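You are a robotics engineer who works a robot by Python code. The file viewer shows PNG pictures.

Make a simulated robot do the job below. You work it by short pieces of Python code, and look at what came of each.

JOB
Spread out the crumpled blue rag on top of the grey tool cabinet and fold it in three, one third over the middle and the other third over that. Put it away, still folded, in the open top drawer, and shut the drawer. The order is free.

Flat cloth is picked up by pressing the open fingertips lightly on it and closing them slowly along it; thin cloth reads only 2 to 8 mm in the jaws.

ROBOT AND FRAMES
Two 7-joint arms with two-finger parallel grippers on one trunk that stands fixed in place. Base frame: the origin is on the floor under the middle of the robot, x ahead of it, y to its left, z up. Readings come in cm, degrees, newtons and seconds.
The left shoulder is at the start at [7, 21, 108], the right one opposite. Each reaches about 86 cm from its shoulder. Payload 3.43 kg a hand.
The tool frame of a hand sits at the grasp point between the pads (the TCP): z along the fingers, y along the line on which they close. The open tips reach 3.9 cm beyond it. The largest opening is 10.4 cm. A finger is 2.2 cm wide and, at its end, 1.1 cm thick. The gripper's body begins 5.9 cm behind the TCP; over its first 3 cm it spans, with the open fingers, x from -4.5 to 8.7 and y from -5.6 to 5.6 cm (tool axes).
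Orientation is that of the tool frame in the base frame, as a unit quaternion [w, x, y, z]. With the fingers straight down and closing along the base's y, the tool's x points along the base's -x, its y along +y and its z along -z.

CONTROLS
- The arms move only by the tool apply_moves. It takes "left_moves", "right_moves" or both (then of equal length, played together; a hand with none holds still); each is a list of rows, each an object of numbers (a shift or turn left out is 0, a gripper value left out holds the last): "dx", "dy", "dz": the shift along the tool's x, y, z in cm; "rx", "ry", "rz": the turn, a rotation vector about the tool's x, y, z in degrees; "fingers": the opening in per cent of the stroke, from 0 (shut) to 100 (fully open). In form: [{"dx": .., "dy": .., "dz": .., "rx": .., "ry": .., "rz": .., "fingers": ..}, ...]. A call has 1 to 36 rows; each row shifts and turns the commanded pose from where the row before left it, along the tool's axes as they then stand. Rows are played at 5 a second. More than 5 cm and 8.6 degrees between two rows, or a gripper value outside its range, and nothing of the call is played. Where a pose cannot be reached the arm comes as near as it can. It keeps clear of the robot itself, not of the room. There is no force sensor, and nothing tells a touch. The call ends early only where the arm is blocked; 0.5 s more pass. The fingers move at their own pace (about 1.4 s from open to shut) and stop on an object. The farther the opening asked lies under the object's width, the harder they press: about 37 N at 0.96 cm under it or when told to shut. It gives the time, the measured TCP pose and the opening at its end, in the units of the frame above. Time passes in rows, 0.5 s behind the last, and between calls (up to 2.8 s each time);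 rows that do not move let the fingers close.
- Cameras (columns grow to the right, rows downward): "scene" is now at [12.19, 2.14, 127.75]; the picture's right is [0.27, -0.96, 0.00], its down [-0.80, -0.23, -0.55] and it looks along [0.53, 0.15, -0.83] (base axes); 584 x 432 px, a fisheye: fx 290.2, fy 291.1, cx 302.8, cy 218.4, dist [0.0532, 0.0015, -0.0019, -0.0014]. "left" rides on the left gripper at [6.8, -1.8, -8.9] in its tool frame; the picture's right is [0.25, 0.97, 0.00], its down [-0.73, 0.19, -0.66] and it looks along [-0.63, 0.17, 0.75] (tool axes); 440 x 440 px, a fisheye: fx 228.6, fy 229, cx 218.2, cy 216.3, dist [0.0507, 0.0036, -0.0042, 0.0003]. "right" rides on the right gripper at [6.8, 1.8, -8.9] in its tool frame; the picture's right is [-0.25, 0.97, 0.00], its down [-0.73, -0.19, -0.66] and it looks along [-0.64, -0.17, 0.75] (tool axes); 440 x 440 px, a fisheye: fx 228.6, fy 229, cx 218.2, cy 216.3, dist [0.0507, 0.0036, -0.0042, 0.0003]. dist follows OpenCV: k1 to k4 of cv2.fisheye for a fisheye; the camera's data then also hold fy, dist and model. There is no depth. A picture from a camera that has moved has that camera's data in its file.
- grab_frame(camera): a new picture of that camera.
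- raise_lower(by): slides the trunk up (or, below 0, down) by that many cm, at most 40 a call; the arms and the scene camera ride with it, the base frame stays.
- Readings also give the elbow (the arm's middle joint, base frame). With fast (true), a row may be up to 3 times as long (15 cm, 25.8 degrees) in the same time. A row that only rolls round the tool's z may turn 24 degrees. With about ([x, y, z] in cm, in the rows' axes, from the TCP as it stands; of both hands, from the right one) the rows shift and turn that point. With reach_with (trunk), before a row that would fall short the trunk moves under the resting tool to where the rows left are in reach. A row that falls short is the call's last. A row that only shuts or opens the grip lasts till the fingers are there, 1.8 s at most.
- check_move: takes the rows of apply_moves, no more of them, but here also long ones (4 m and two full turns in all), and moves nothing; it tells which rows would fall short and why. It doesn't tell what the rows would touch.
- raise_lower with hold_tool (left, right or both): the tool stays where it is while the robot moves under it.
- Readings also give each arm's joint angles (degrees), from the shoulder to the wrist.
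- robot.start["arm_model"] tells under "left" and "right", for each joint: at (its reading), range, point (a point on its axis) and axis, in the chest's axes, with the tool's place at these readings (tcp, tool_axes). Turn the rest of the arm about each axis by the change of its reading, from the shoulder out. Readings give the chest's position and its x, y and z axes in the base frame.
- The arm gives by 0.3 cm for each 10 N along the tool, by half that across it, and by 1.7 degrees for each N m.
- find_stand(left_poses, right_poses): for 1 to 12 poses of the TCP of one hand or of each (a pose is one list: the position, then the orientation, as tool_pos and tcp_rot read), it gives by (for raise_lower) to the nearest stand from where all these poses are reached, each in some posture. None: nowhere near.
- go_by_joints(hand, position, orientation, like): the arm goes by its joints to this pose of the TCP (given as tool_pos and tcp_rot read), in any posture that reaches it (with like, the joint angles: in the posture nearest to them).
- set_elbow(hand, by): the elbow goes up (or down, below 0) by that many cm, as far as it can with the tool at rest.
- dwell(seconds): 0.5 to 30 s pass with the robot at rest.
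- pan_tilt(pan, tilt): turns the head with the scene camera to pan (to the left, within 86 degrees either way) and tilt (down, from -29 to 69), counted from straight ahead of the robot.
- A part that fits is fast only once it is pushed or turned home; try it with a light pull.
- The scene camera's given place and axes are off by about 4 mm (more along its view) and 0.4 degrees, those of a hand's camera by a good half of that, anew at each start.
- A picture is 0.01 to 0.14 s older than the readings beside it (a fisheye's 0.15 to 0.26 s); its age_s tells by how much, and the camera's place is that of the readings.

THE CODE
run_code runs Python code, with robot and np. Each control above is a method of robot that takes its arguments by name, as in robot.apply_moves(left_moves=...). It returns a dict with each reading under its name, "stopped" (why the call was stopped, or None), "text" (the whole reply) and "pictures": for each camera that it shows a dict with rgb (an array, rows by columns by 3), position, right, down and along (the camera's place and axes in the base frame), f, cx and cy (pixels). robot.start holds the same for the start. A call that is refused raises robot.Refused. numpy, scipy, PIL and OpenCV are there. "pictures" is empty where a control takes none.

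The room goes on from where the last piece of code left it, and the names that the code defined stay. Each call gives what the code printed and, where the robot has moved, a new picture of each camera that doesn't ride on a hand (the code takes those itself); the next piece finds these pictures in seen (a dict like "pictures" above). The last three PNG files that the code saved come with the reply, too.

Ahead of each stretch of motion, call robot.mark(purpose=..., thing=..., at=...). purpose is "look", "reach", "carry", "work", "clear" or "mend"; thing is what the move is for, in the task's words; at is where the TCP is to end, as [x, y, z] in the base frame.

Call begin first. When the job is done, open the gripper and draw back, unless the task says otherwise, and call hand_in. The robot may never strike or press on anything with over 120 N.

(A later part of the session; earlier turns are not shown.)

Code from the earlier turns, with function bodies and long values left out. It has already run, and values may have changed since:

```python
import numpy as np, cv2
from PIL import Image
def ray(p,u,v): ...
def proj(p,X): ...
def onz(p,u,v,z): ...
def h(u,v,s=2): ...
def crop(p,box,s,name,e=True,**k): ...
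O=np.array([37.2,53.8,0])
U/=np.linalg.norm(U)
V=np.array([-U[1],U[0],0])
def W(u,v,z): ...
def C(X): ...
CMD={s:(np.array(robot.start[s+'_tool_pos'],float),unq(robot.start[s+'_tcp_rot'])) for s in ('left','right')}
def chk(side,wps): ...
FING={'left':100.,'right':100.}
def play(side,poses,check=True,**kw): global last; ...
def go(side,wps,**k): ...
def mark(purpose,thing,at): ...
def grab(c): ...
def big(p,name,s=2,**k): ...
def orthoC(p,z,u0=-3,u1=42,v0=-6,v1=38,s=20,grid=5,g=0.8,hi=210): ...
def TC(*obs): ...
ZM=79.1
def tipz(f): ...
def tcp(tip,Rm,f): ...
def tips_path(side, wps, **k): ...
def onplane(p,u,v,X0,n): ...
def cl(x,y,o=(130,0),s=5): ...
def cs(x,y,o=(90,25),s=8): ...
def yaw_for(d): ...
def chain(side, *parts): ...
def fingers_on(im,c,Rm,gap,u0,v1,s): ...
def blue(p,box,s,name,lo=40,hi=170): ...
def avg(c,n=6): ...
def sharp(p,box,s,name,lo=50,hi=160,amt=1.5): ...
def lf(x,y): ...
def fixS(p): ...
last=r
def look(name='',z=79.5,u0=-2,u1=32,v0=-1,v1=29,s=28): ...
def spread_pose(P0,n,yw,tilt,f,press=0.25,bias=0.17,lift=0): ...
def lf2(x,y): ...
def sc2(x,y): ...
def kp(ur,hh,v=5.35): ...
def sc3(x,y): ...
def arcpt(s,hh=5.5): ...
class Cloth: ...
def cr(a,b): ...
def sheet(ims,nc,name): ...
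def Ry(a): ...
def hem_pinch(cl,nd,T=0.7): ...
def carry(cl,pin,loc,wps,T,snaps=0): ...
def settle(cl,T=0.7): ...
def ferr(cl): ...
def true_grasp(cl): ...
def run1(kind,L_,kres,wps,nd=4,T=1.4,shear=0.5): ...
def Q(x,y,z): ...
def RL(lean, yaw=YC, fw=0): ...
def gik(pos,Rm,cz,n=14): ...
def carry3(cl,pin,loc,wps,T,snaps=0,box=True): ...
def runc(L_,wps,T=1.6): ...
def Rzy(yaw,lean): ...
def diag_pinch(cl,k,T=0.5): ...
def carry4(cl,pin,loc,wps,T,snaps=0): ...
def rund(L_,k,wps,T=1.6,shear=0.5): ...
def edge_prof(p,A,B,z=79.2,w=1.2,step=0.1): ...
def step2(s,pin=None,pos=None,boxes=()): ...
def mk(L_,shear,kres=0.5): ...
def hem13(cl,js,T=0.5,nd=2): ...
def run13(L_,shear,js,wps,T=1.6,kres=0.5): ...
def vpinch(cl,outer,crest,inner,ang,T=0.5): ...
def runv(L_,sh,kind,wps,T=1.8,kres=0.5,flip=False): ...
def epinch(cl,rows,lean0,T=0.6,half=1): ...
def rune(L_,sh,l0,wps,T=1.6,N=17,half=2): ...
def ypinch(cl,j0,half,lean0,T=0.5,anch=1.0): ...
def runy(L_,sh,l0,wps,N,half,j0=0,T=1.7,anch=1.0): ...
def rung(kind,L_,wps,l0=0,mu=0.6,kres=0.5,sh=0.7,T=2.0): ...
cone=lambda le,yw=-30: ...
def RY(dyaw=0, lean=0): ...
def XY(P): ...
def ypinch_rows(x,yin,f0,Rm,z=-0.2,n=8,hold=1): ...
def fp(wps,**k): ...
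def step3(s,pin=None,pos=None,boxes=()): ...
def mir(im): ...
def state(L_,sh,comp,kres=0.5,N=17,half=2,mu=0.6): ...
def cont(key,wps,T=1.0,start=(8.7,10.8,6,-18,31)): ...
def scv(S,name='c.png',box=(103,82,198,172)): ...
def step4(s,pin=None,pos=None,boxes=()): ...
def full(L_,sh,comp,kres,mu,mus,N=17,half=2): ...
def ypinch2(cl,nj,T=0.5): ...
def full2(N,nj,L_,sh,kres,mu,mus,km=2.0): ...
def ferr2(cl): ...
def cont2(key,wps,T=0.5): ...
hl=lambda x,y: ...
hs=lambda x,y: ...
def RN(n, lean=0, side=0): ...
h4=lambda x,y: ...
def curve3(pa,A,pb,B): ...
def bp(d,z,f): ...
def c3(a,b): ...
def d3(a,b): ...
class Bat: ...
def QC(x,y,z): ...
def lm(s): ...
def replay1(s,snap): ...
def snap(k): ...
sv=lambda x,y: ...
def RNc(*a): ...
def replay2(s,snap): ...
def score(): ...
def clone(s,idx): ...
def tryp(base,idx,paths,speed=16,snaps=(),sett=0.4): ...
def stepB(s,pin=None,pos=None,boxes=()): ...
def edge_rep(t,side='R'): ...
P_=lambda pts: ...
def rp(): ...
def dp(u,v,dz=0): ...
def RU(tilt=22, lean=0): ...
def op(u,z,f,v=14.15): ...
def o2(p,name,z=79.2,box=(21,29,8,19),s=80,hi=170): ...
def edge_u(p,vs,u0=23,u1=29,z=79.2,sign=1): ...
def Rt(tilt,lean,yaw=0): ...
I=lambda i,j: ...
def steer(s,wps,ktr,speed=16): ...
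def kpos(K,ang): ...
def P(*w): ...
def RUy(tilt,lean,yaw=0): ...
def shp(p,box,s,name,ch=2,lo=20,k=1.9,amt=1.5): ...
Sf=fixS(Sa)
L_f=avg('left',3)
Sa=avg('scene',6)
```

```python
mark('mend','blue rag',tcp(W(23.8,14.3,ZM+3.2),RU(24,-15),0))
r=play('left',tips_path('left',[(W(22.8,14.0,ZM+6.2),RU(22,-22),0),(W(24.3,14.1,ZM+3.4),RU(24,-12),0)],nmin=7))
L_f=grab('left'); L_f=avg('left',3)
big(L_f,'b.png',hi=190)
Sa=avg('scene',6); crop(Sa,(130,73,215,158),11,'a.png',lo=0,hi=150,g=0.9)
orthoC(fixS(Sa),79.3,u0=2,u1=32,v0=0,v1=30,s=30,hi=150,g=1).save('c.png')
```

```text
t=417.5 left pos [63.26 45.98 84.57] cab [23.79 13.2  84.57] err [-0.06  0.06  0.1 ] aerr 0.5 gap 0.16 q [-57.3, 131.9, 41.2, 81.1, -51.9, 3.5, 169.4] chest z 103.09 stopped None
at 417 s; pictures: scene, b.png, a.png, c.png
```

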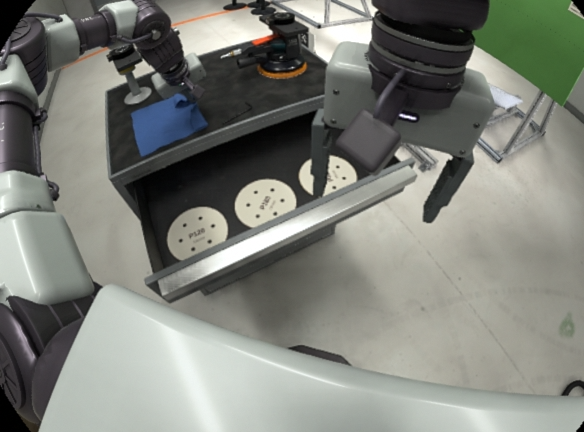

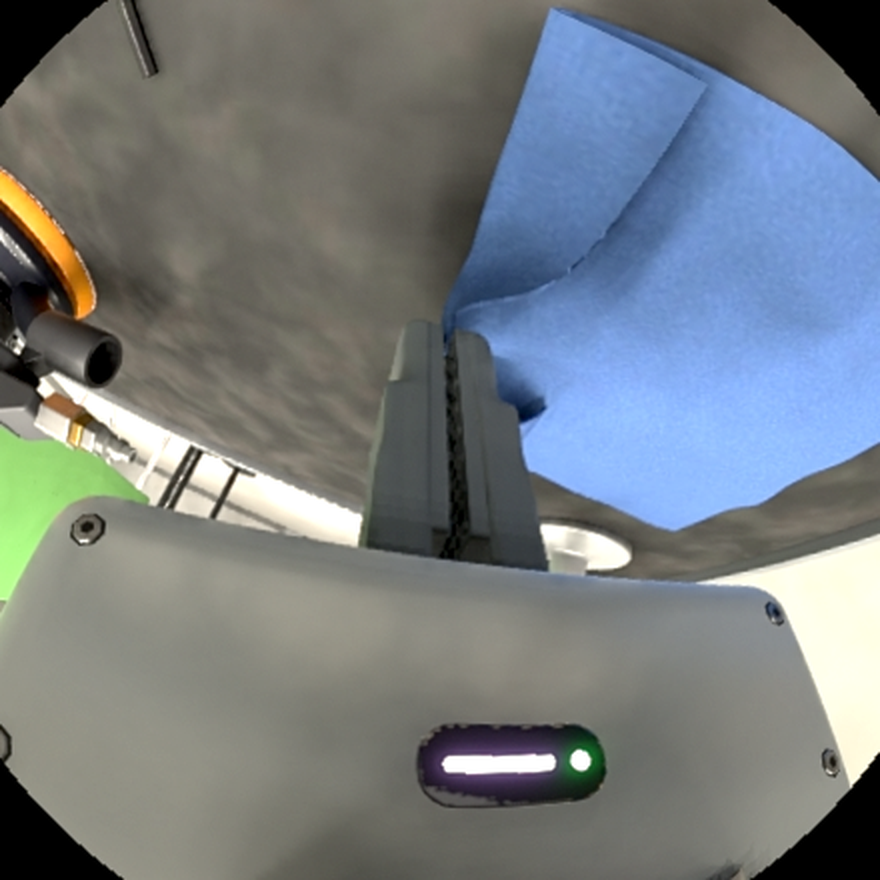

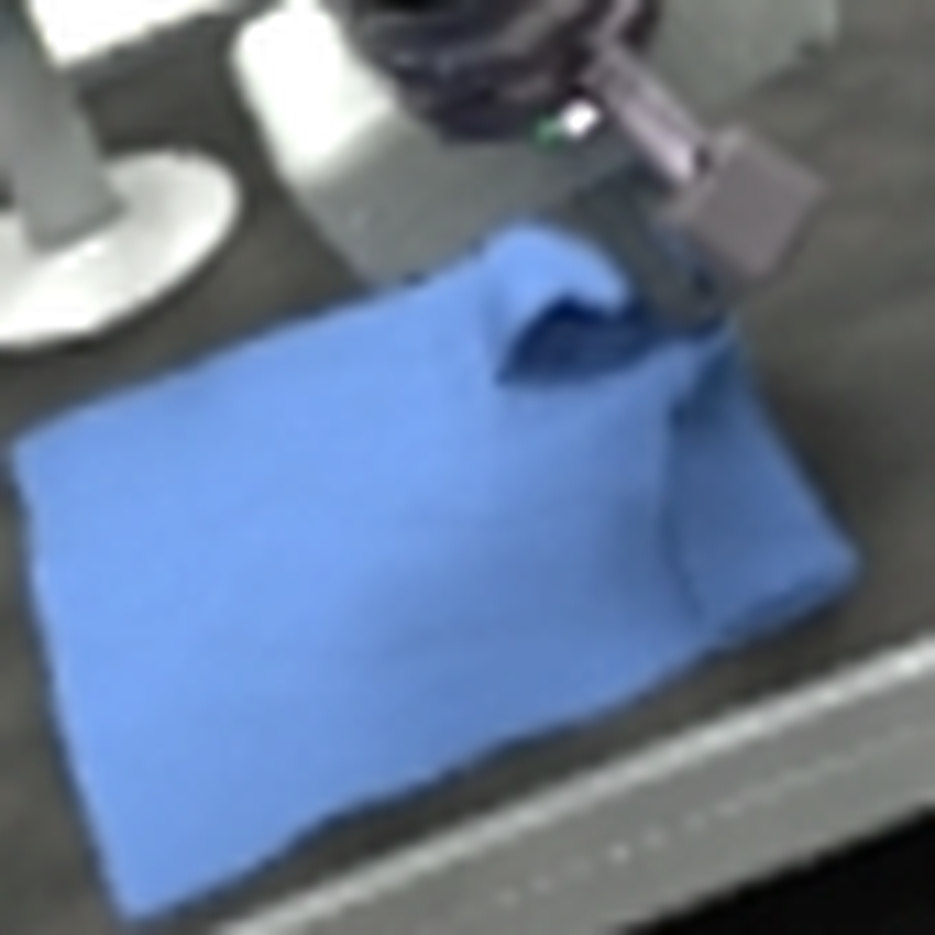

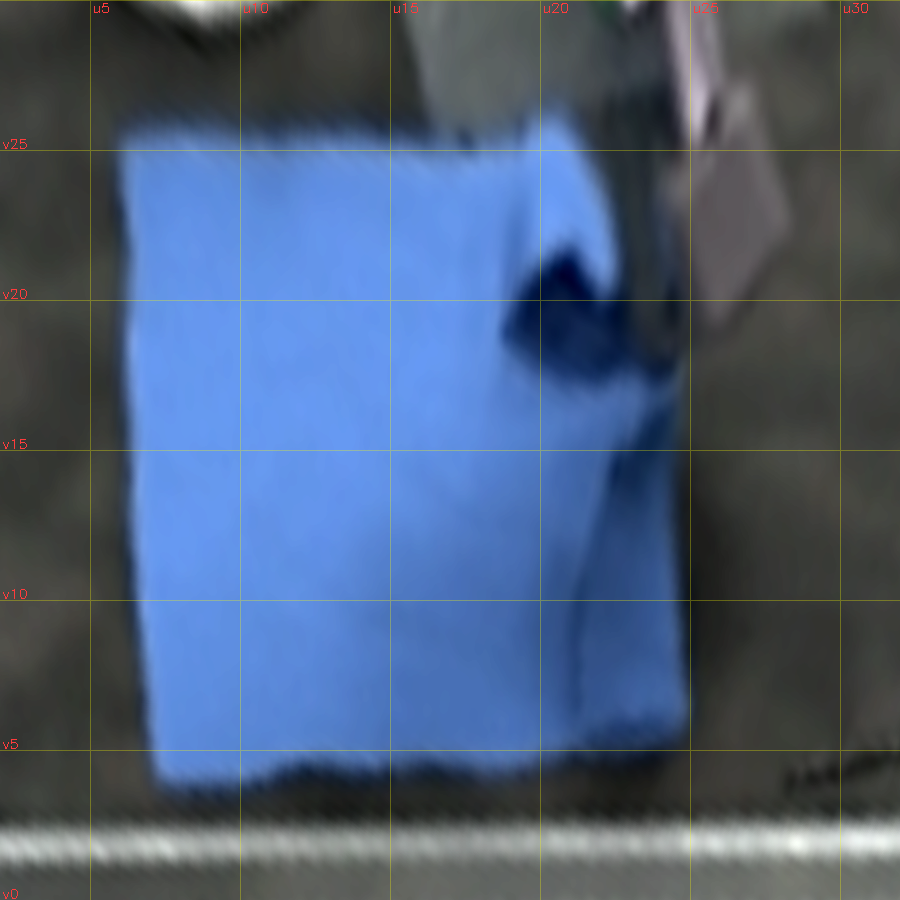

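```python
Sa=avg('scene',12); Sf=fixS(Sa); L_f=avg('left',10)
crop(L_f,(240,170,300,240),14,'b.png',lo=0,hi=190,g=0.9)
shp(L_f,(240,170,300,240),14,'c.png',k=1.3,lo=10,amt=1.5)
crop(Sa,(166,86,202,120),26,'a.png',lo=0,hi=150,g=0.9)
print(TC((L_f,*h(544,397)),(Sf,130+500/11-0.5,73+378/11-0.5)), C(onz(L_f,*h(544,397),79.4)).round(1))
```

```text
(array([18.9 , 19.89, 78.39]), [0.33, 0.33]) [19.6 18.  79.4]
at 417 s; pictures: b.png, c.png, a.png
```

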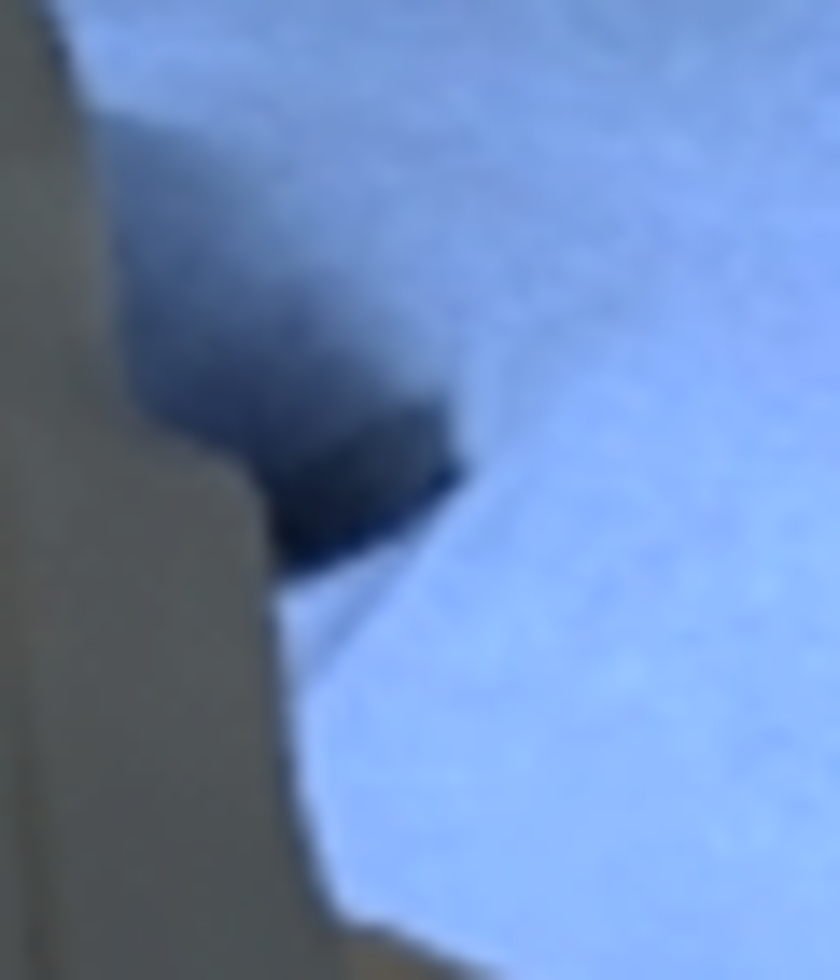

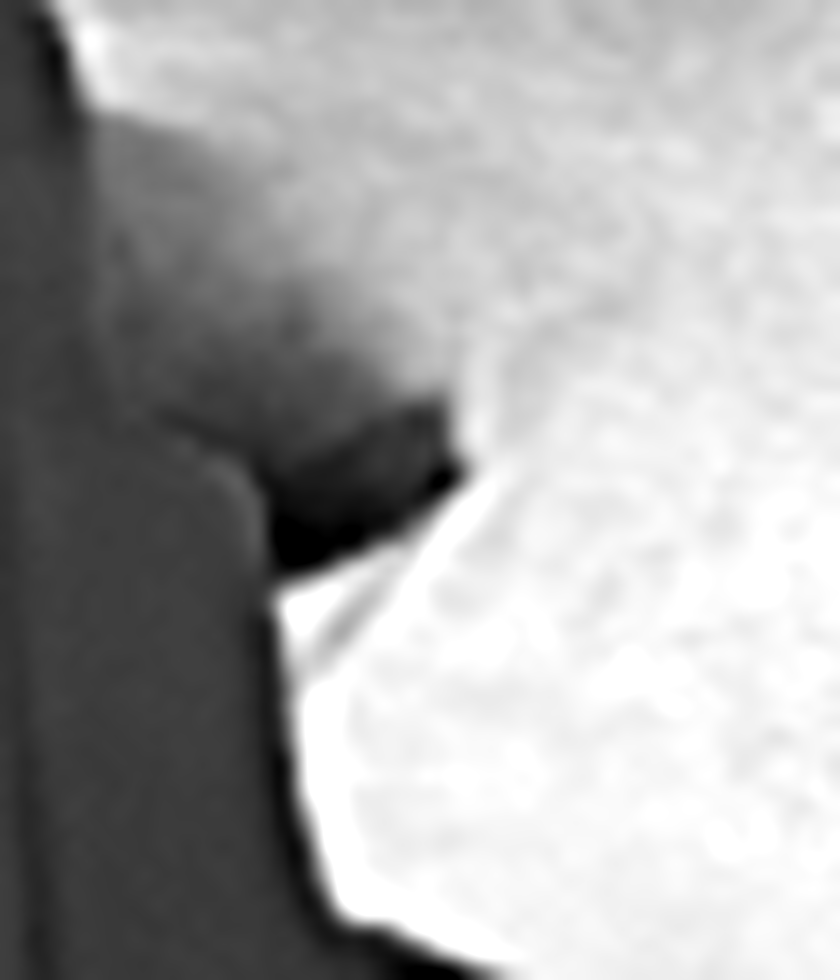

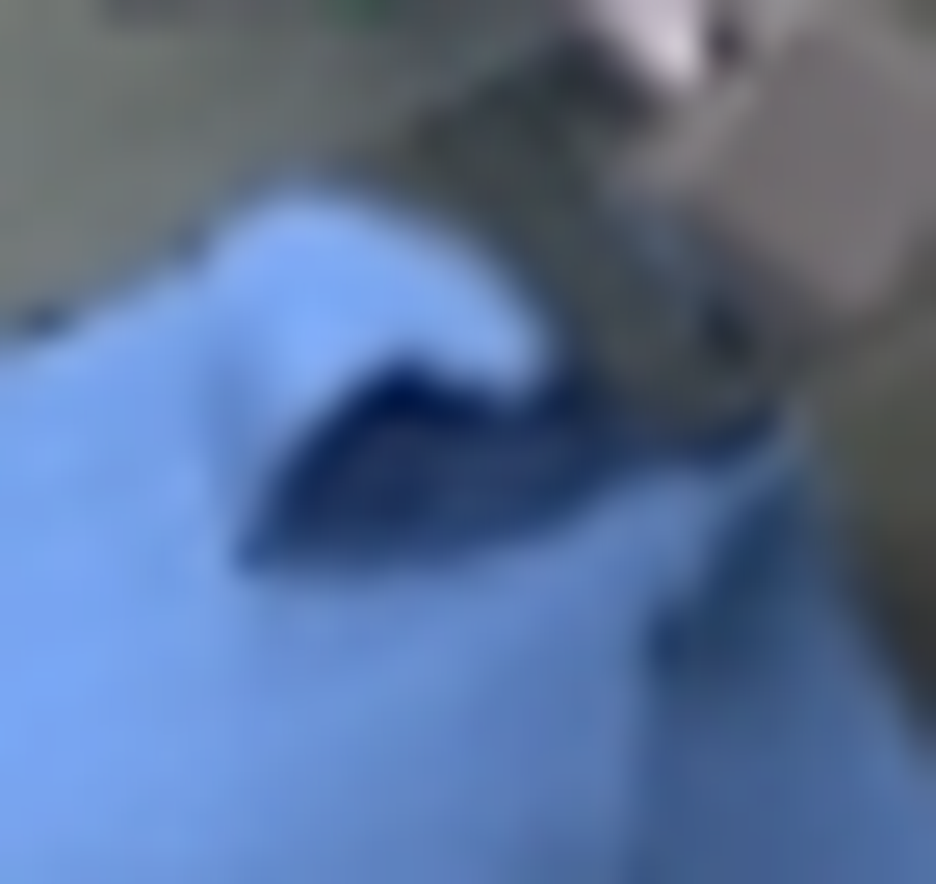

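```python
Rc=RU(24,-12); Rn=RN((0,1),-42,0)
print(chk('left',[(tcp(W(20.3,16,ZM+4.5),Rn,24),Rn),(tcp(W(20.3,20,ZM+1.5),Rn,24),Rn)]))
mark('mend','blue rag',tcp(W(20.3,16,ZM+4.8),Rn,24))
tip=W(24.3,14.1,ZM+3.4)
poses=[(tcp(tip,Rc,f),Rc,f) for f in (6,12,14)]
r=play('left',poses)
r=play('left',tips_path('left',[(W(23.9,13.2,ZM+5.8),Rc,16),(W(20.3,15.8,ZM+4.8),Rn,24)]))
L_g=grab('left'); L_g=avg('left',4)
big(L_g,'b.png',hi=190)
Sa=avg('scene',6); crop(Sa,(130,73,215,158),11,'a.png',lo=0,hi=150,g=0.9)
im=np.array(orthoC(L_g,79.4,u0=12,u1=30,v0=8,v1=28,s=45,hi=190,g=1)).astype(np.float32)
im=im+1.5*(cv2.GaussianBlur(im,(0,0),2)-cv2.GaussianBlur(im,(0,0),18))
Image.fromarray(np.clip(im,0,255).astype(np.uint8)).save('c.png'); print(C(L_g['position']))
```

```text
every row is in reach
t=418.5 left pos [63.1  45.86 84.96] cab [23.76 13.   84.96] err [-0.12 -0.02  0.28] aerr 0.5 gap 1.4 q [-56.9, 131.9, 41.2, 81.3, -52.3, 3.7, 169.6] chest z 103.01 stopped None
t=422.4 left pos [61.42 49.05 86.07] cab [20.31 14.03 86.07] err [-0.01 -0.02  0.23] aerr 0.7 gap 2.39 q [-50.5, 138.8, 25.7, 93.3, -51.6, -16.0, 89.3] chest z 102.84 stopped None
[13.58491098  6.64348506 91.25      ]
at 422 s; pictures: scene, b.png, a.png, c.png
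```

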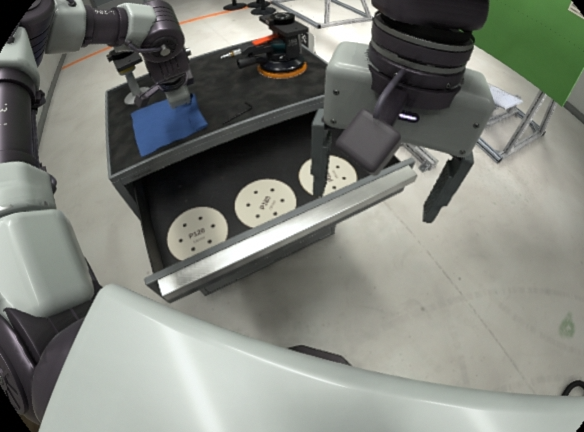

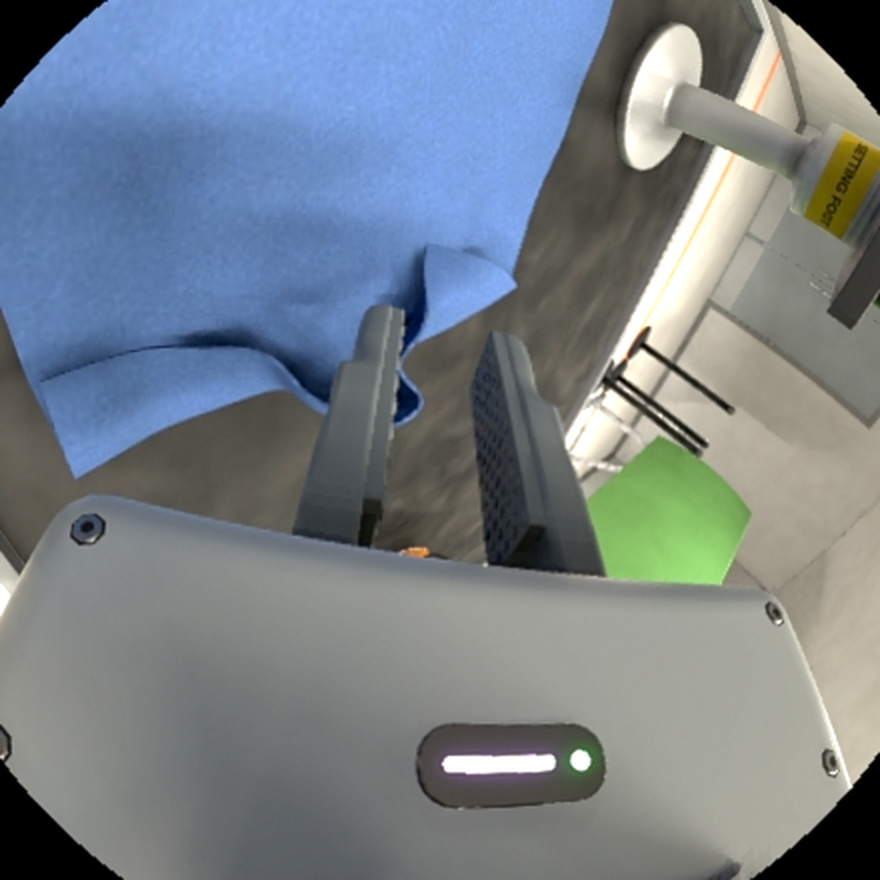

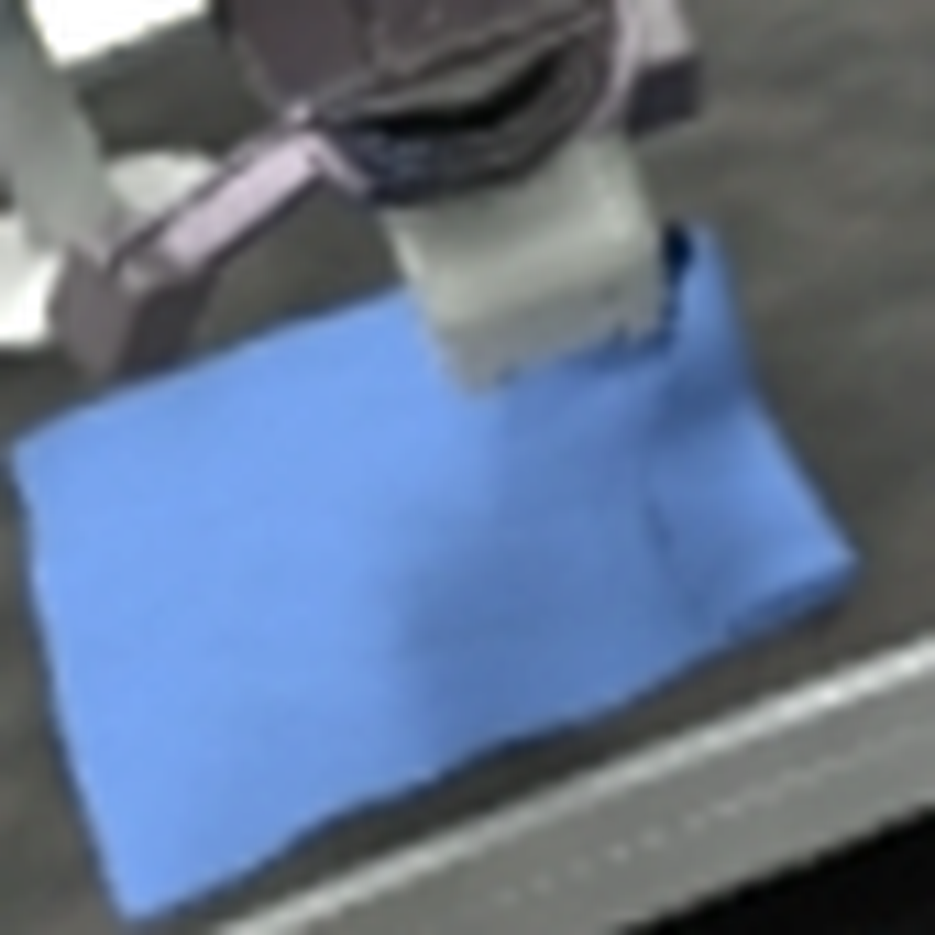

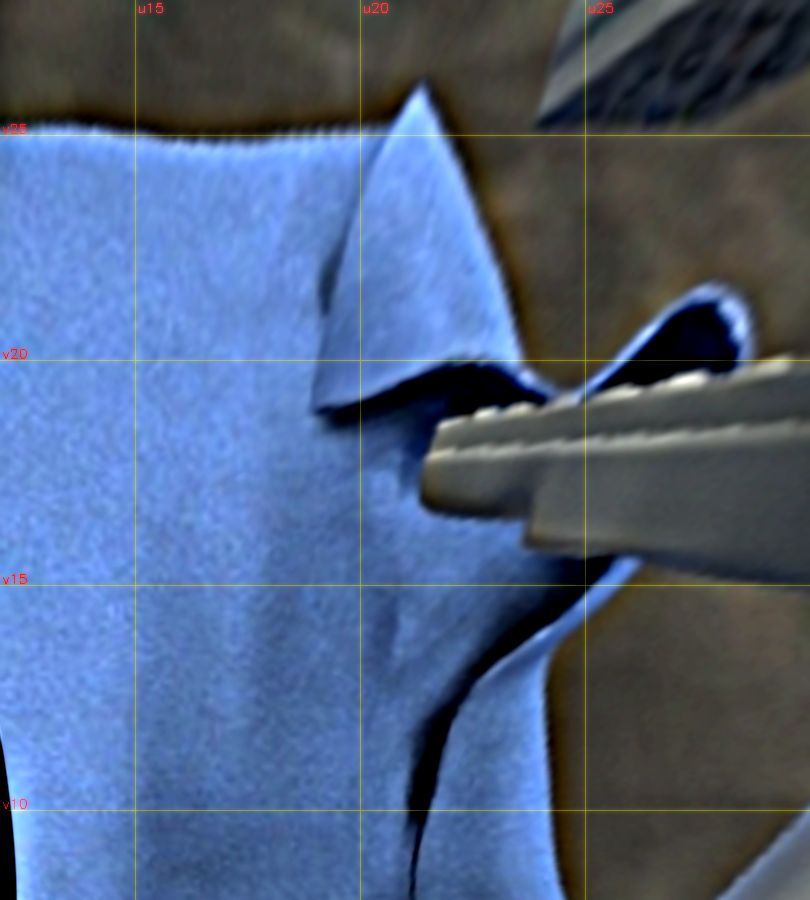

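```python
L_g=avg('left',10)
crop(L_g,(185,105,275,195),11,'a.png',lo=0,hi=190,g=0.9)
shp(L_g,(185,105,275,195),11,'b.png',k=1.2,lo=10,amt=1.5)
S_prev=Sf
def sp(x,y): return (S_prev,166+x/26-0.5,86+y/26-0.5)
print('tip',TC((L_g,*h(428,244)),sp(243,560)))
print('arch top',TC((L_g,*h(426,305)),sp(410,350)))
print('back fold end',TC((L_g,*h(517,287)),sp(305,180)))
print('dip',TC((L_g,*h(403,360)),sp(520,405)))
```

```text
tip (array([18.82, 18.83, 79.43]), [0.09, 0.09])
arch top (array([21.01, 18.63, 80.83]), [0.3, 0.3])
back fold end (array([20.77, 24.57, 80.29]), [0.05, 0.05])
dip (array([22.06, 16.57, 81.59]), [0.31, 0.31])
at 422 s; pictures: a.png, b.png
```

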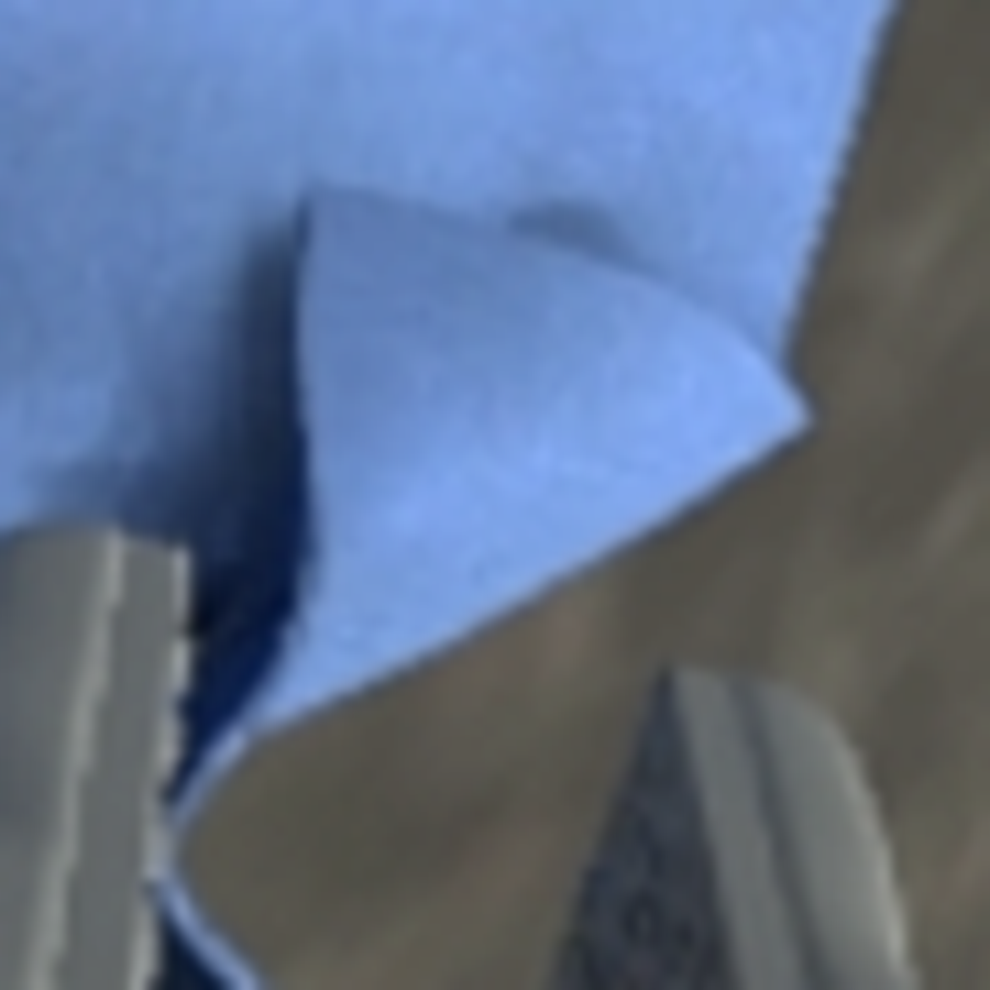

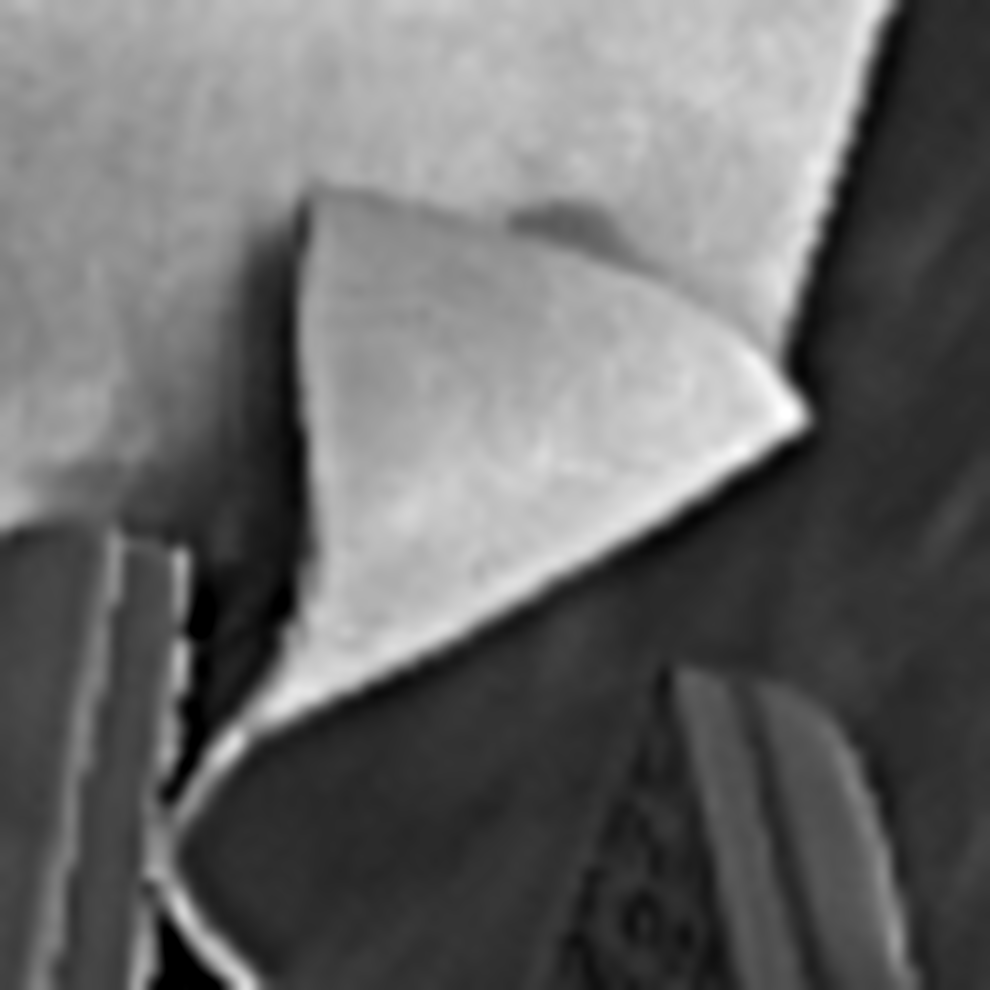

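```python
def hp(x,y): return (185+x/11-0.5,105+y/11-0.5)
hpts=[(310,190),(300,260),(298,330),(303,400),(312,470),(317,540),(308,610),(280,675),(235,740),(185,805),(158,865)]
sc=np.array([(243,555),(262,505),(300,445),(350,392),(410,350),(450,378),(500,400),(530,400),(550,370)])
sc=np.c_[166+sc[:,0]/26-0.5,86+sc[:,1]/26-0.5]
tt=np.linspace(0,len(sc)-1,200); scd=np.c_[np.interp(tt,range(len(sc)),sc[:,0]),np.interp(tt,range(len(sc)),sc[:,1])]
for x,y in hpts:
    zs=np.arange(79.2,83.5,0.02); Xs=np.array([onz(L_g,*hp(x,y),z) for z in zs]); uv=proj(S_prev,Xs[None])[0]
    d=np.linalg.norm(uv[:,None]-scd[None],axis=2).min(1); k=d.argmin(); c_=C(Xs[k]); print((x,y),c_[:2].round(2),round(c_[2]-ZM,2),round(d[k],2))
```

```text
(310, 190) [18.84 18.7 ] 0.46 0.02
(300, 260) [19.06 18.14] 1.08 0.01
(298, 330) [19.33 17.82] 1.54 0.05
(303, 400) [19.63 17.63] 1.92 0.05
(312, 470) [19.99 17.6 ] 2.18 0.01
(317, 540) [20.37 17.56] 2.42 0.01
(308, 610) [22.45 20.  ] 0.36 0.03
(280, 675) [21.17 17.29] 2.68 0.03
(235, 740) [21.03 16.29] 3.36 0.0
(185, 805) [21.05 15.55] 3.8 0.01
(158, 865) [21.08 15.06] 4.18 0.37
at 422 s; pictures: none, as the robot has not moved
```

```python
print(C(L_f['position']))
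fp_=np.array([(520,430),(467,478),(400,530),(340,562),(278,588),(200,620)]); fp_=np.c_[240+fp_[:,0]/14-0.5,170+fp_[:,1]/14-0.5]
tt=np.linspace(0,len(fp_)-1,200); fd=np.c_[np.interp(tt,range(len(fp_)),fp_[:,0]),np.interp(tt,range(len(fp_)),fp_[:,1])]
for x,y in hpts[:7]:
    zs=np.arange(78.6,83.5,0.02); Xs=np.array([onz(L_g,*hp(x,y),z) for z in zs]); uv=proj(L_f,Xs[None])[0]
    D=np.linalg.norm(uv[:,None]-fd[None],axis=2); d=D.min(1); k=d.argmin(); c_=C(Xs[k]); print((x,y),c_[:2].round(2),round(c_[2]-ZM,2),round(d[k],2),round(tt[D[k].argmin()],2))
print('tip',TC((L_g,*hp(310,190)),(L_f,240+467/14-0.5,170+478/14-0.5)))
# where the finger tips show in the present view
Rm=CMD['left'][1]; print(C(CMD['left'][0]+Rm[:,2]*tipz(24)), [C(Rm[:,i]+O).round(2) for i in range(3)])
```

```text
[24.30564145  3.30071106 90.18      ]
(310, 190) [19.04 19.15] 0.02 0.09 1.13
(300, 260) [19.33 18.7 ] 0.54 0.05 1.53
(298, 330) [19.6  18.34] 1.04 0.06 2.01
(303, 400) [19.9  18.12] 1.46 0.07 2.79
(312, 470) [20.21 17.98] 1.84 0.09 3.67
(317, 540) [20.51 17.79] 2.22 0.09 4.37
(308, 610) [20.76 17.46] 2.6 0.14 4.87
tip (array([19.03, 19.12, 79.11]), [0.04, 0.04])
[20.3 15.8 83.9] [array([-1.,  0.,  0.]), array([-0.  ,  0.74,  0.67]), array([-0.  ,  0.67, -0.74])]
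at 422 s; pictures: none, as the robot has not moved
```

```python
def Bv(c): return c[0]*U+c[1]*V+np.array([0,0,c[2]])
def RG(yaw,lean,roll=0):
    # fingers point along +v turned by yaw (ccw+), leaning 'lean' from straight down; camera on the left; roll>0 lowers the camera side
    y_,l_,r_=np.radians([yaw,lean,roll]); d=np.array([-np.sin(y_),np.cos(y_),0]); a=d*np.sin(l_)-np.array([0,0,np.cos(l_)]); m=d*np.cos(l_)+np.array([0,0,np.sin(l_)]); x=np.cross(m,a)
    x2=x*np.cos(r_)-m*np.sin(r_); m2=m*np.cos(r_)+x*np.sin(r_)
    M=np.c_[Bv(x2),Bv(m2),Bv(a)]; u_,s_,vt=np.linalg.svd(M); return u_@vt
print(np.round(RG(0,42)-Rn,3))
def lowtip(P,Rm,f): return (W(P[0],P[1],ZM+P[2])+Rm[:,1]*(f*0.104/2),Rm,f)   # P: tip of the lower pad
Rk=RG(-25,48,25); Rk2=RG(-56,45,0)
print(chk('left',[(tcp(*lowtip((20.45,16.2,2.3),Rk,24)),Rk),(tcp(*lowtip((20.75,18.5,1.45),Rk,24)),Rk),(tcp(W(15,21.5,ZM+3.5),Rk2,0),Rk2),(tcp(W(15,21.5,ZM+1.2),Rk2,0),Rk2)]))
mark('reach','blue rag',tcp(*lowtip((20.75,18.5,1.45),Rk,24)))
r=play('left',tips_path('left',[lowtip((20.1,15.9,2.2),Rk,24)]))
L_h=grab('left'); L_h=avg('left',4)
big(L_h,'b.png',hi=190); crop(L_h,(170,95,280,205),9,'a.png',lo=0,hi=190,g=0.9); print(C(L_h['position']))
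```

```text
[[-0.  0. -0.]
 [ 0.  0. -0.]
 [ 0. -0. -0.]]
every row is in reach
t=423.7 left pos [61.18 50.47 84.  ] cab [19.12 14.85 84.  ] err [-0.14 -0.14  0.11] aerr 0.3 gap 2.39 q [-47.7, 120.6, 24.2, 98.7, -29.2, -22.3, 74.2] chest z 102.84 stopped None
[10.38784717  8.36362547 86.77      ]
at 424 s; pictures: scene, b.png, a.png
```

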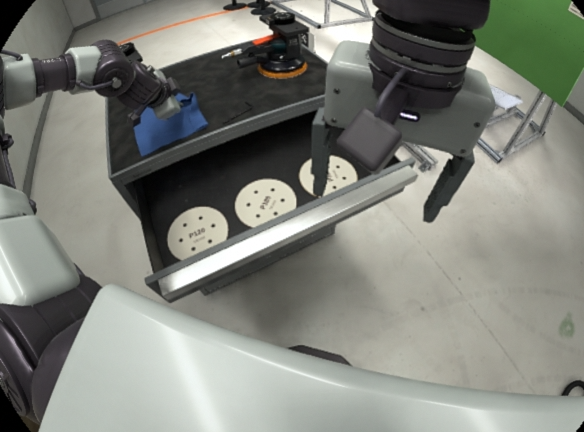

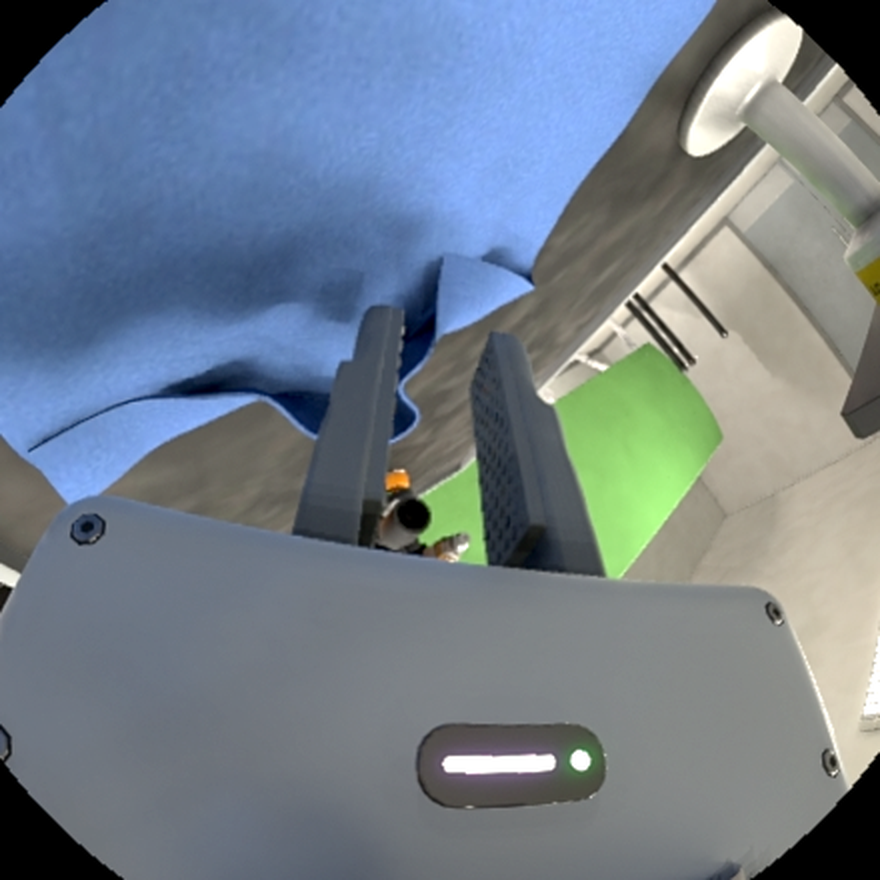

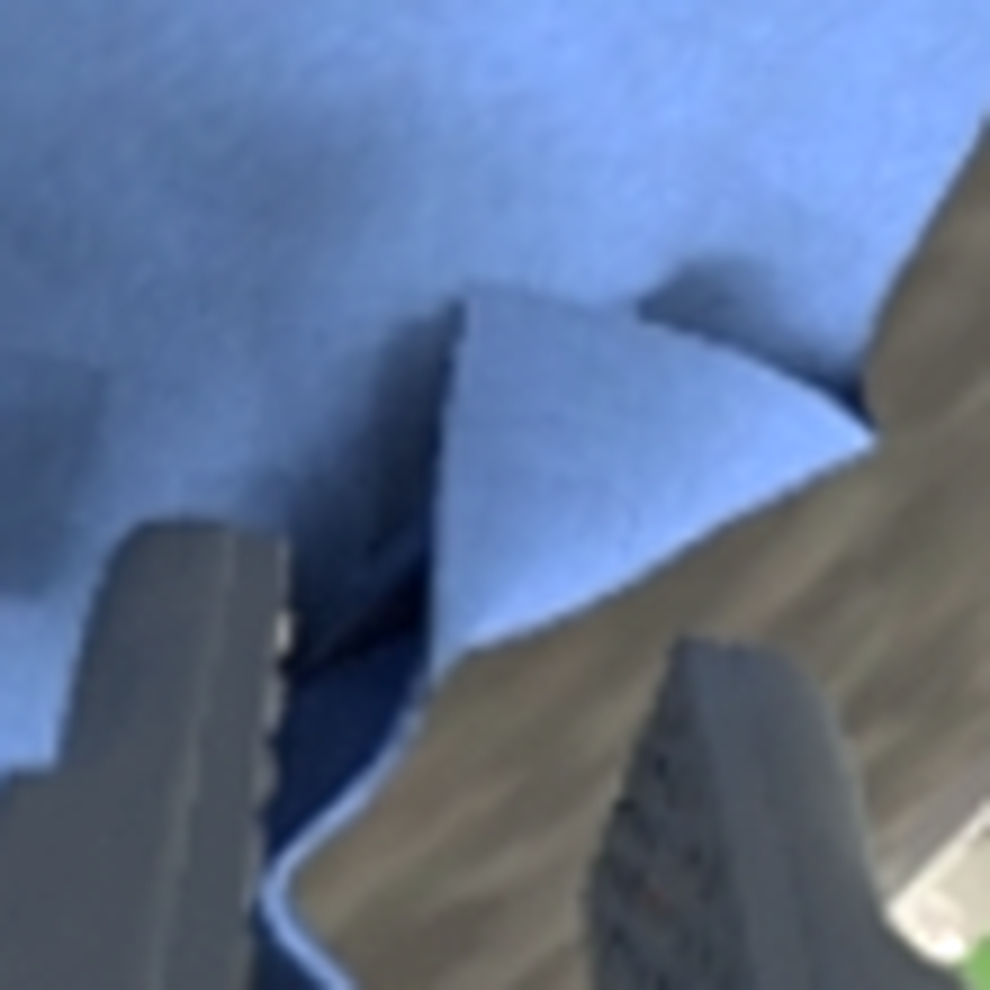

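```python
print(CMD['left'][0].round(2),FING)
def hq(x,y): return (170+x/9-0.5,95+y/9-0.5)
qp=np.array([hq(*p) for p in [(468,285),(455,360),(443,440),(436,530),(433,610),(430,680),(405,735),(360,795),(305,850),(275,895),(300,945),(345,985)]])
tt=np.linspace(0,len(qp)-1,300); qd=np.c_[np.interp(tt,range(len(qp)),qp[:,0]),np.interp(tt,range(len(qp)),qp[:,1])]
print('tip',TC((L_g,*hp(310,188)),(L_h,*hq(468,285))))
print('dip',TC((L_g,*hp(158,865)),(L_h,*hq(275,895))))
print('fold end',TC((L_g,*h(517,287)),(L_h,*hq(878,438))))
EE=[]
for x,y in hpts:
    zs=np.arange(78.8,83.8,0.02); Xs=np.array([onz(L_g,*hp(x,y),z) for z in zs]); uv=proj(L_h,Xs[None])[0]
    D=np.linalg.norm(uv[:,None]-qd[None],axis=2); d=D.min(1); k=d.argmin(); c_=C(Xs[k]); EE.append([c_[0],c_[1],c_[2]-ZM]); print((x,y),c_[:2].round(2),round(c_[2]-ZM,2),round(d[k],2),round(tt[D[k].argmin()],2))
```

```text
[61.32 50.61 83.89] {'left': 24.0, 'right': 100.0}
tip (array([18.63, 18.12, 80.02]), [0.08, 0.08])
dip (array([22.14, 16.22, 82.16]), [0.02, 0.02])
fold end (array([20.15, 22.8 , 81.3 ]), [0.12, 0.12])
(310, 190) [18.63 18.2 ] 0.94 2.57 0.0
(300, 260) [19.51 19.08] 0.18 0.3 0.0
(298, 330) [20.09 19.29] 0.14 0.05 0.63
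(303, 400) [20.82 19.8 ] -0.1 0.02 1.07
(312, 470) [21.59 20.33] -0.3 0.47 1.51
(317, 540) [22.26 20.61] -0.3 0.69 2.06
(308, 610) [21.79 19.  ] 1.24 0.02 3.64
(280, 675) [21.14 17.24] 2.72 0.09 6.0
(235, 740) [21.42 16.8 ] 2.9 0.04 7.03
(185, 805) [20.83 15.29] 4.04 0.05 10.26
(158, 865) [22.19 16.3 ] 3.0 0.02 8.87
at 424 s; pictures: none, as the robot has not moved
```

```python
PK=(20.85,18.4,1.35)
r=play('left',tips_path('left',[lowtip((20.5,17.0,1.5),Rk,24),lowtip(PK,Rk,24)],nmin=5))
L_i=grab('left'); L_i=grab('left')
crop(L_i,(170,105,280,215),9,'a.png',lo=0,hi=190,g=0.9); print(C(L_i['position']))
```

```text
t=425.0 left pos [63.61 51.83 83.13] cab [19.85 17.54 83.13] err [-0.03  0.01  0.09] aerr 0.3 gap 2.39 q [-52.7, 123.2, 25.4, 91.3, -25.7, -18.4, 73.2] chest z 102.84 stopped None
[10.89852292 11.02199157 85.87      ]
at 425 s; pictures: scene, a.png
```

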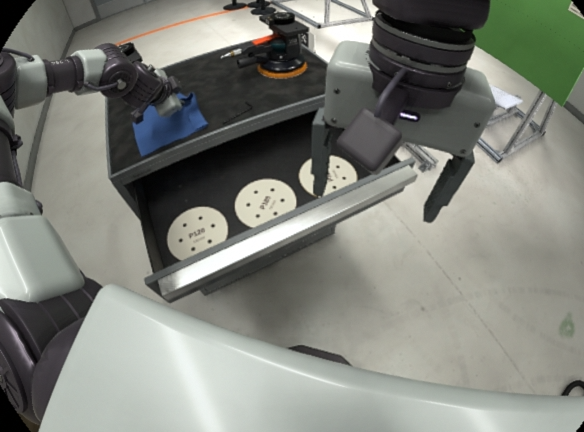

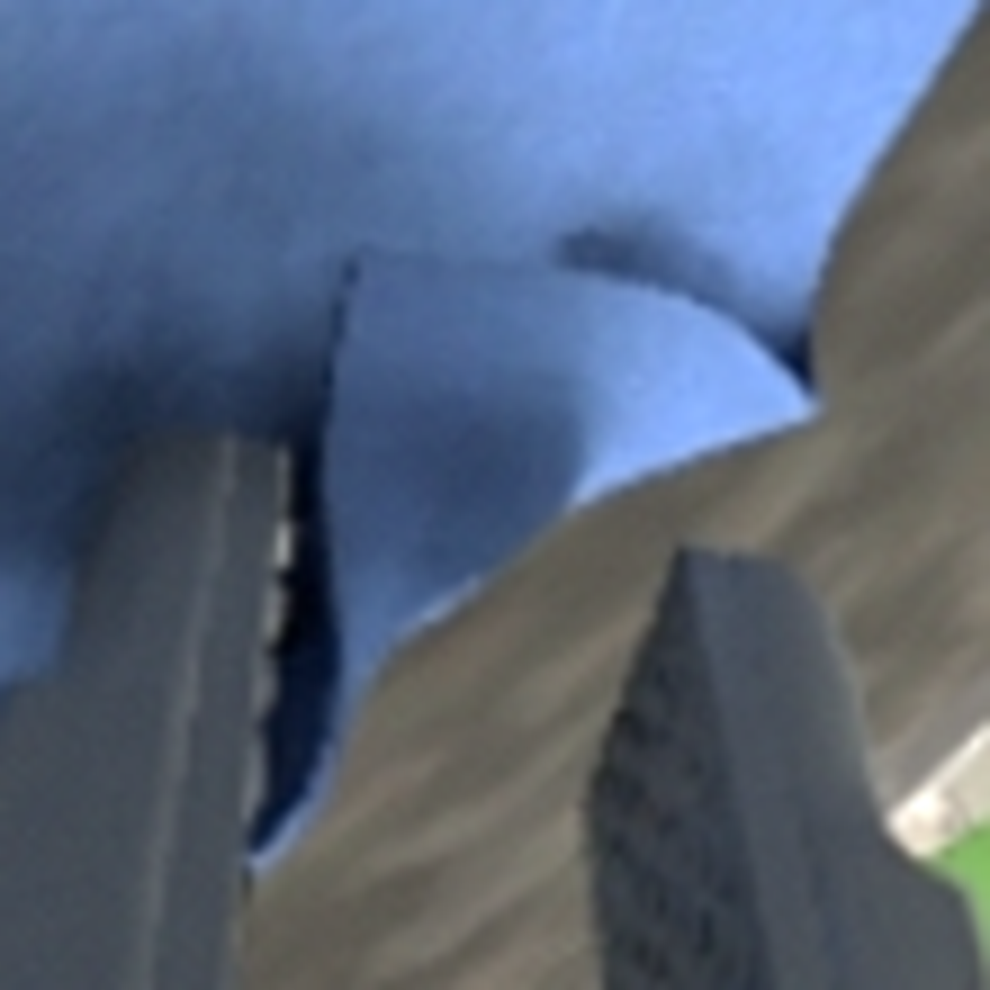

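```python
def hi_(x,y): return (170+x/9-0.5,105+y/9-0.5)
Rm=CMD['left'][1]; tipc=np.array(last['left_tool_pos'])+Rm[:,2]*tipz(24)
print('tip',TC((L_i,*hi_(358,250)),(L_h,*hq(468,285))))
for x,y in [(358,250),(342,320),(330,400),(327,480),(333,560),(341,630),(340,700),(325,770),(295,825),(258,862)]:
    o,d=ray(L_i,*hi_(x,y)); ts=np.arange(9,19,0.02); Xs=o+ts[:,None]*d; uv=proj(L_h,Xs[None])[0]
    D=np.linalg.norm(uv[:,None]-qd[None],axis=2); dm=D.min(1); k=dm.argmin(); c_=C(Xs[k]); print((x,y),c_[:2].round(2),round(c_[2]-ZM,2),'tool',(Rm.T@(Xs[k]-tipc)).round(2),round(dm[k],2),round(tt[D[k].argmin()],2))
for nm,P_t in (('low pad tip corner',[0.95,-1.2,0]),('up pad tip corner',[0.95,1.2,0])):
    uv=proj(L_i,(tipc+Rm@np.array(P_t))[None,None])[0,0]; print(nm,((uv+0.5-[170,105])*9).round())
```

```text
tip (array([24.7 , 25.14, 75.  ]), [0.01, 0.01])
(358, 250) [22.52 22.91] -2.39 tool [ 0.18 -0.75  6.14] 2.39 0.0
(342, 320) [23.01 22.68] -2.04 tool [-0.42 -0.74  5.91] 1.36 0.66
(330, 400) [23.54 22.44] -1.59 tool [-1.09 -0.69  5.62] 1.36 1.55
(327, 480) [24.03 22.25] -1.09 tool [-1.73 -0.55  5.3 ] 1.89 2.39
(333, 560) [24.48 22.1 ] -0.53 tool [-2.35 -0.34  4.96] 2.97 3.24
(341, 630) [24.84 21.97] -0.01 tool [-2.87 -0.13  4.65] 3.99 4.01
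(340, 700) [25.22 21.77] 0.47 tool [-3.4   0.    4.31] 4.16 4.89
(325, 770) [25.62 21.45] 0.88 tool [-3.95  0.    3.95] 5.05 5.7
(295, 825) [25.98 21.07] 1.12 tool [-4.4  -0.16  3.64] 5.35 6.36
(258, 862) [26.25 20.68] 1.19 tool [-4.74 -0.43  3.42] 4.59 6.99
low pad tip corner [286. 466.]
up pad tip corner [653. 552.]
at 425 s; pictures: none, as the robot has not moved
```

```python
for z0 in (79.3,79.6,80.0):
    X0=onz(L_i,*hi_(358,250),z0); print(z0,'tip',C(X0).round(2),'tool',(Rm.T@(X0-tipc)).round(2), 'before',C(onz(L_h,*hq(468,285),z0)).round(2))
print('fold end now',C(onz(L_i,*hi_(822,408),80.3)).round(1),'before',C(onz(L_h,*hq(878,438),80.3)).round(1))
for x,y in [(330,400),(327,480),(333,560),(341,630),(340,700),(325,770),(295,825),(258,862)]:
    o,d=ray(L_i,*hi_(x,y)); out=[]
    for xt in (0.95,0,-0.95):
        ol=Rm.T@(o-tipc); dl=Rm.T@d; t_=(xt-ol[0])/dl[0]; P_t=ol+t_*dl; c_=C(o+t_*d); out.append((P_t[1:].round(2).tolist(),round(float(np.linalg.norm(o+t_*d-onz(L_i,*hi_(358,250),79.4))),1)))
    print((x,y),out)
S=seen['scene']; crop(S,(150,80,210,140),15,'b.png',lo=0,hi=150,g=0.9); big(L_i,'c.png',hi=190)
```

```text
79.3 tip [19.23 19.55 79.3 ] tool [ 2.04 -1.04  1.11] before [19.48 19.02 79.3 ]
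79.6 tip [18.85 19.16 79.6 ] tool [ 2.25 -1.07  0.53] before [19.11 18.59 79.6 ]
80.0 tip [18.34 18.64 80.  ] tool [ 2.54 -1.11 -0.25] before [18.63 18.02 80.  ]
fold end now [21.5 25.2 80.3] before [21.8 25.1 80.3]
(330, 400) [([-0.97, 1.11], 1.2), ([-0.84, 3.21], 3.1), ([-0.7, 5.31], 5.4)]
(327, 480) [([-0.93, -0.07], 1.5), ([-0.8, 1.83], 2.3), ([-0.66, 3.73], 4.2)]
(333, 560) [([-0.85, -1.07], 2.3), ([-0.7, 0.67], 2.2), ([-0.56, 2.41], 3.4)]
(341, 630) [([-0.78, -1.83], 3.0), ([-0.62, -0.22], 2.4), ([-0.45, 1.39], 3.2)]
(340, 700) [([-0.76, -2.54], 3.7), ([-0.59, -1.04], 2.9), ([-0.43, 0.45], 3.2)]
(325, 770) [([-0.81, -3.2], 4.3), ([-0.65, -1.81], 3.5), ([-0.49, -0.43], 3.4)]
(295, 825) [([-0.93, -3.71], 4.8), ([-0.8, -2.4], 3.9), ([-0.66, -1.1], 3.7)]
(258, 862) [([-1.09, -4.05], 5.1), ([-0.98, -2.8], 4.3), ([-0.87, -1.56], 3.9)]
at 425 s; pictures: b.png, c.png
```

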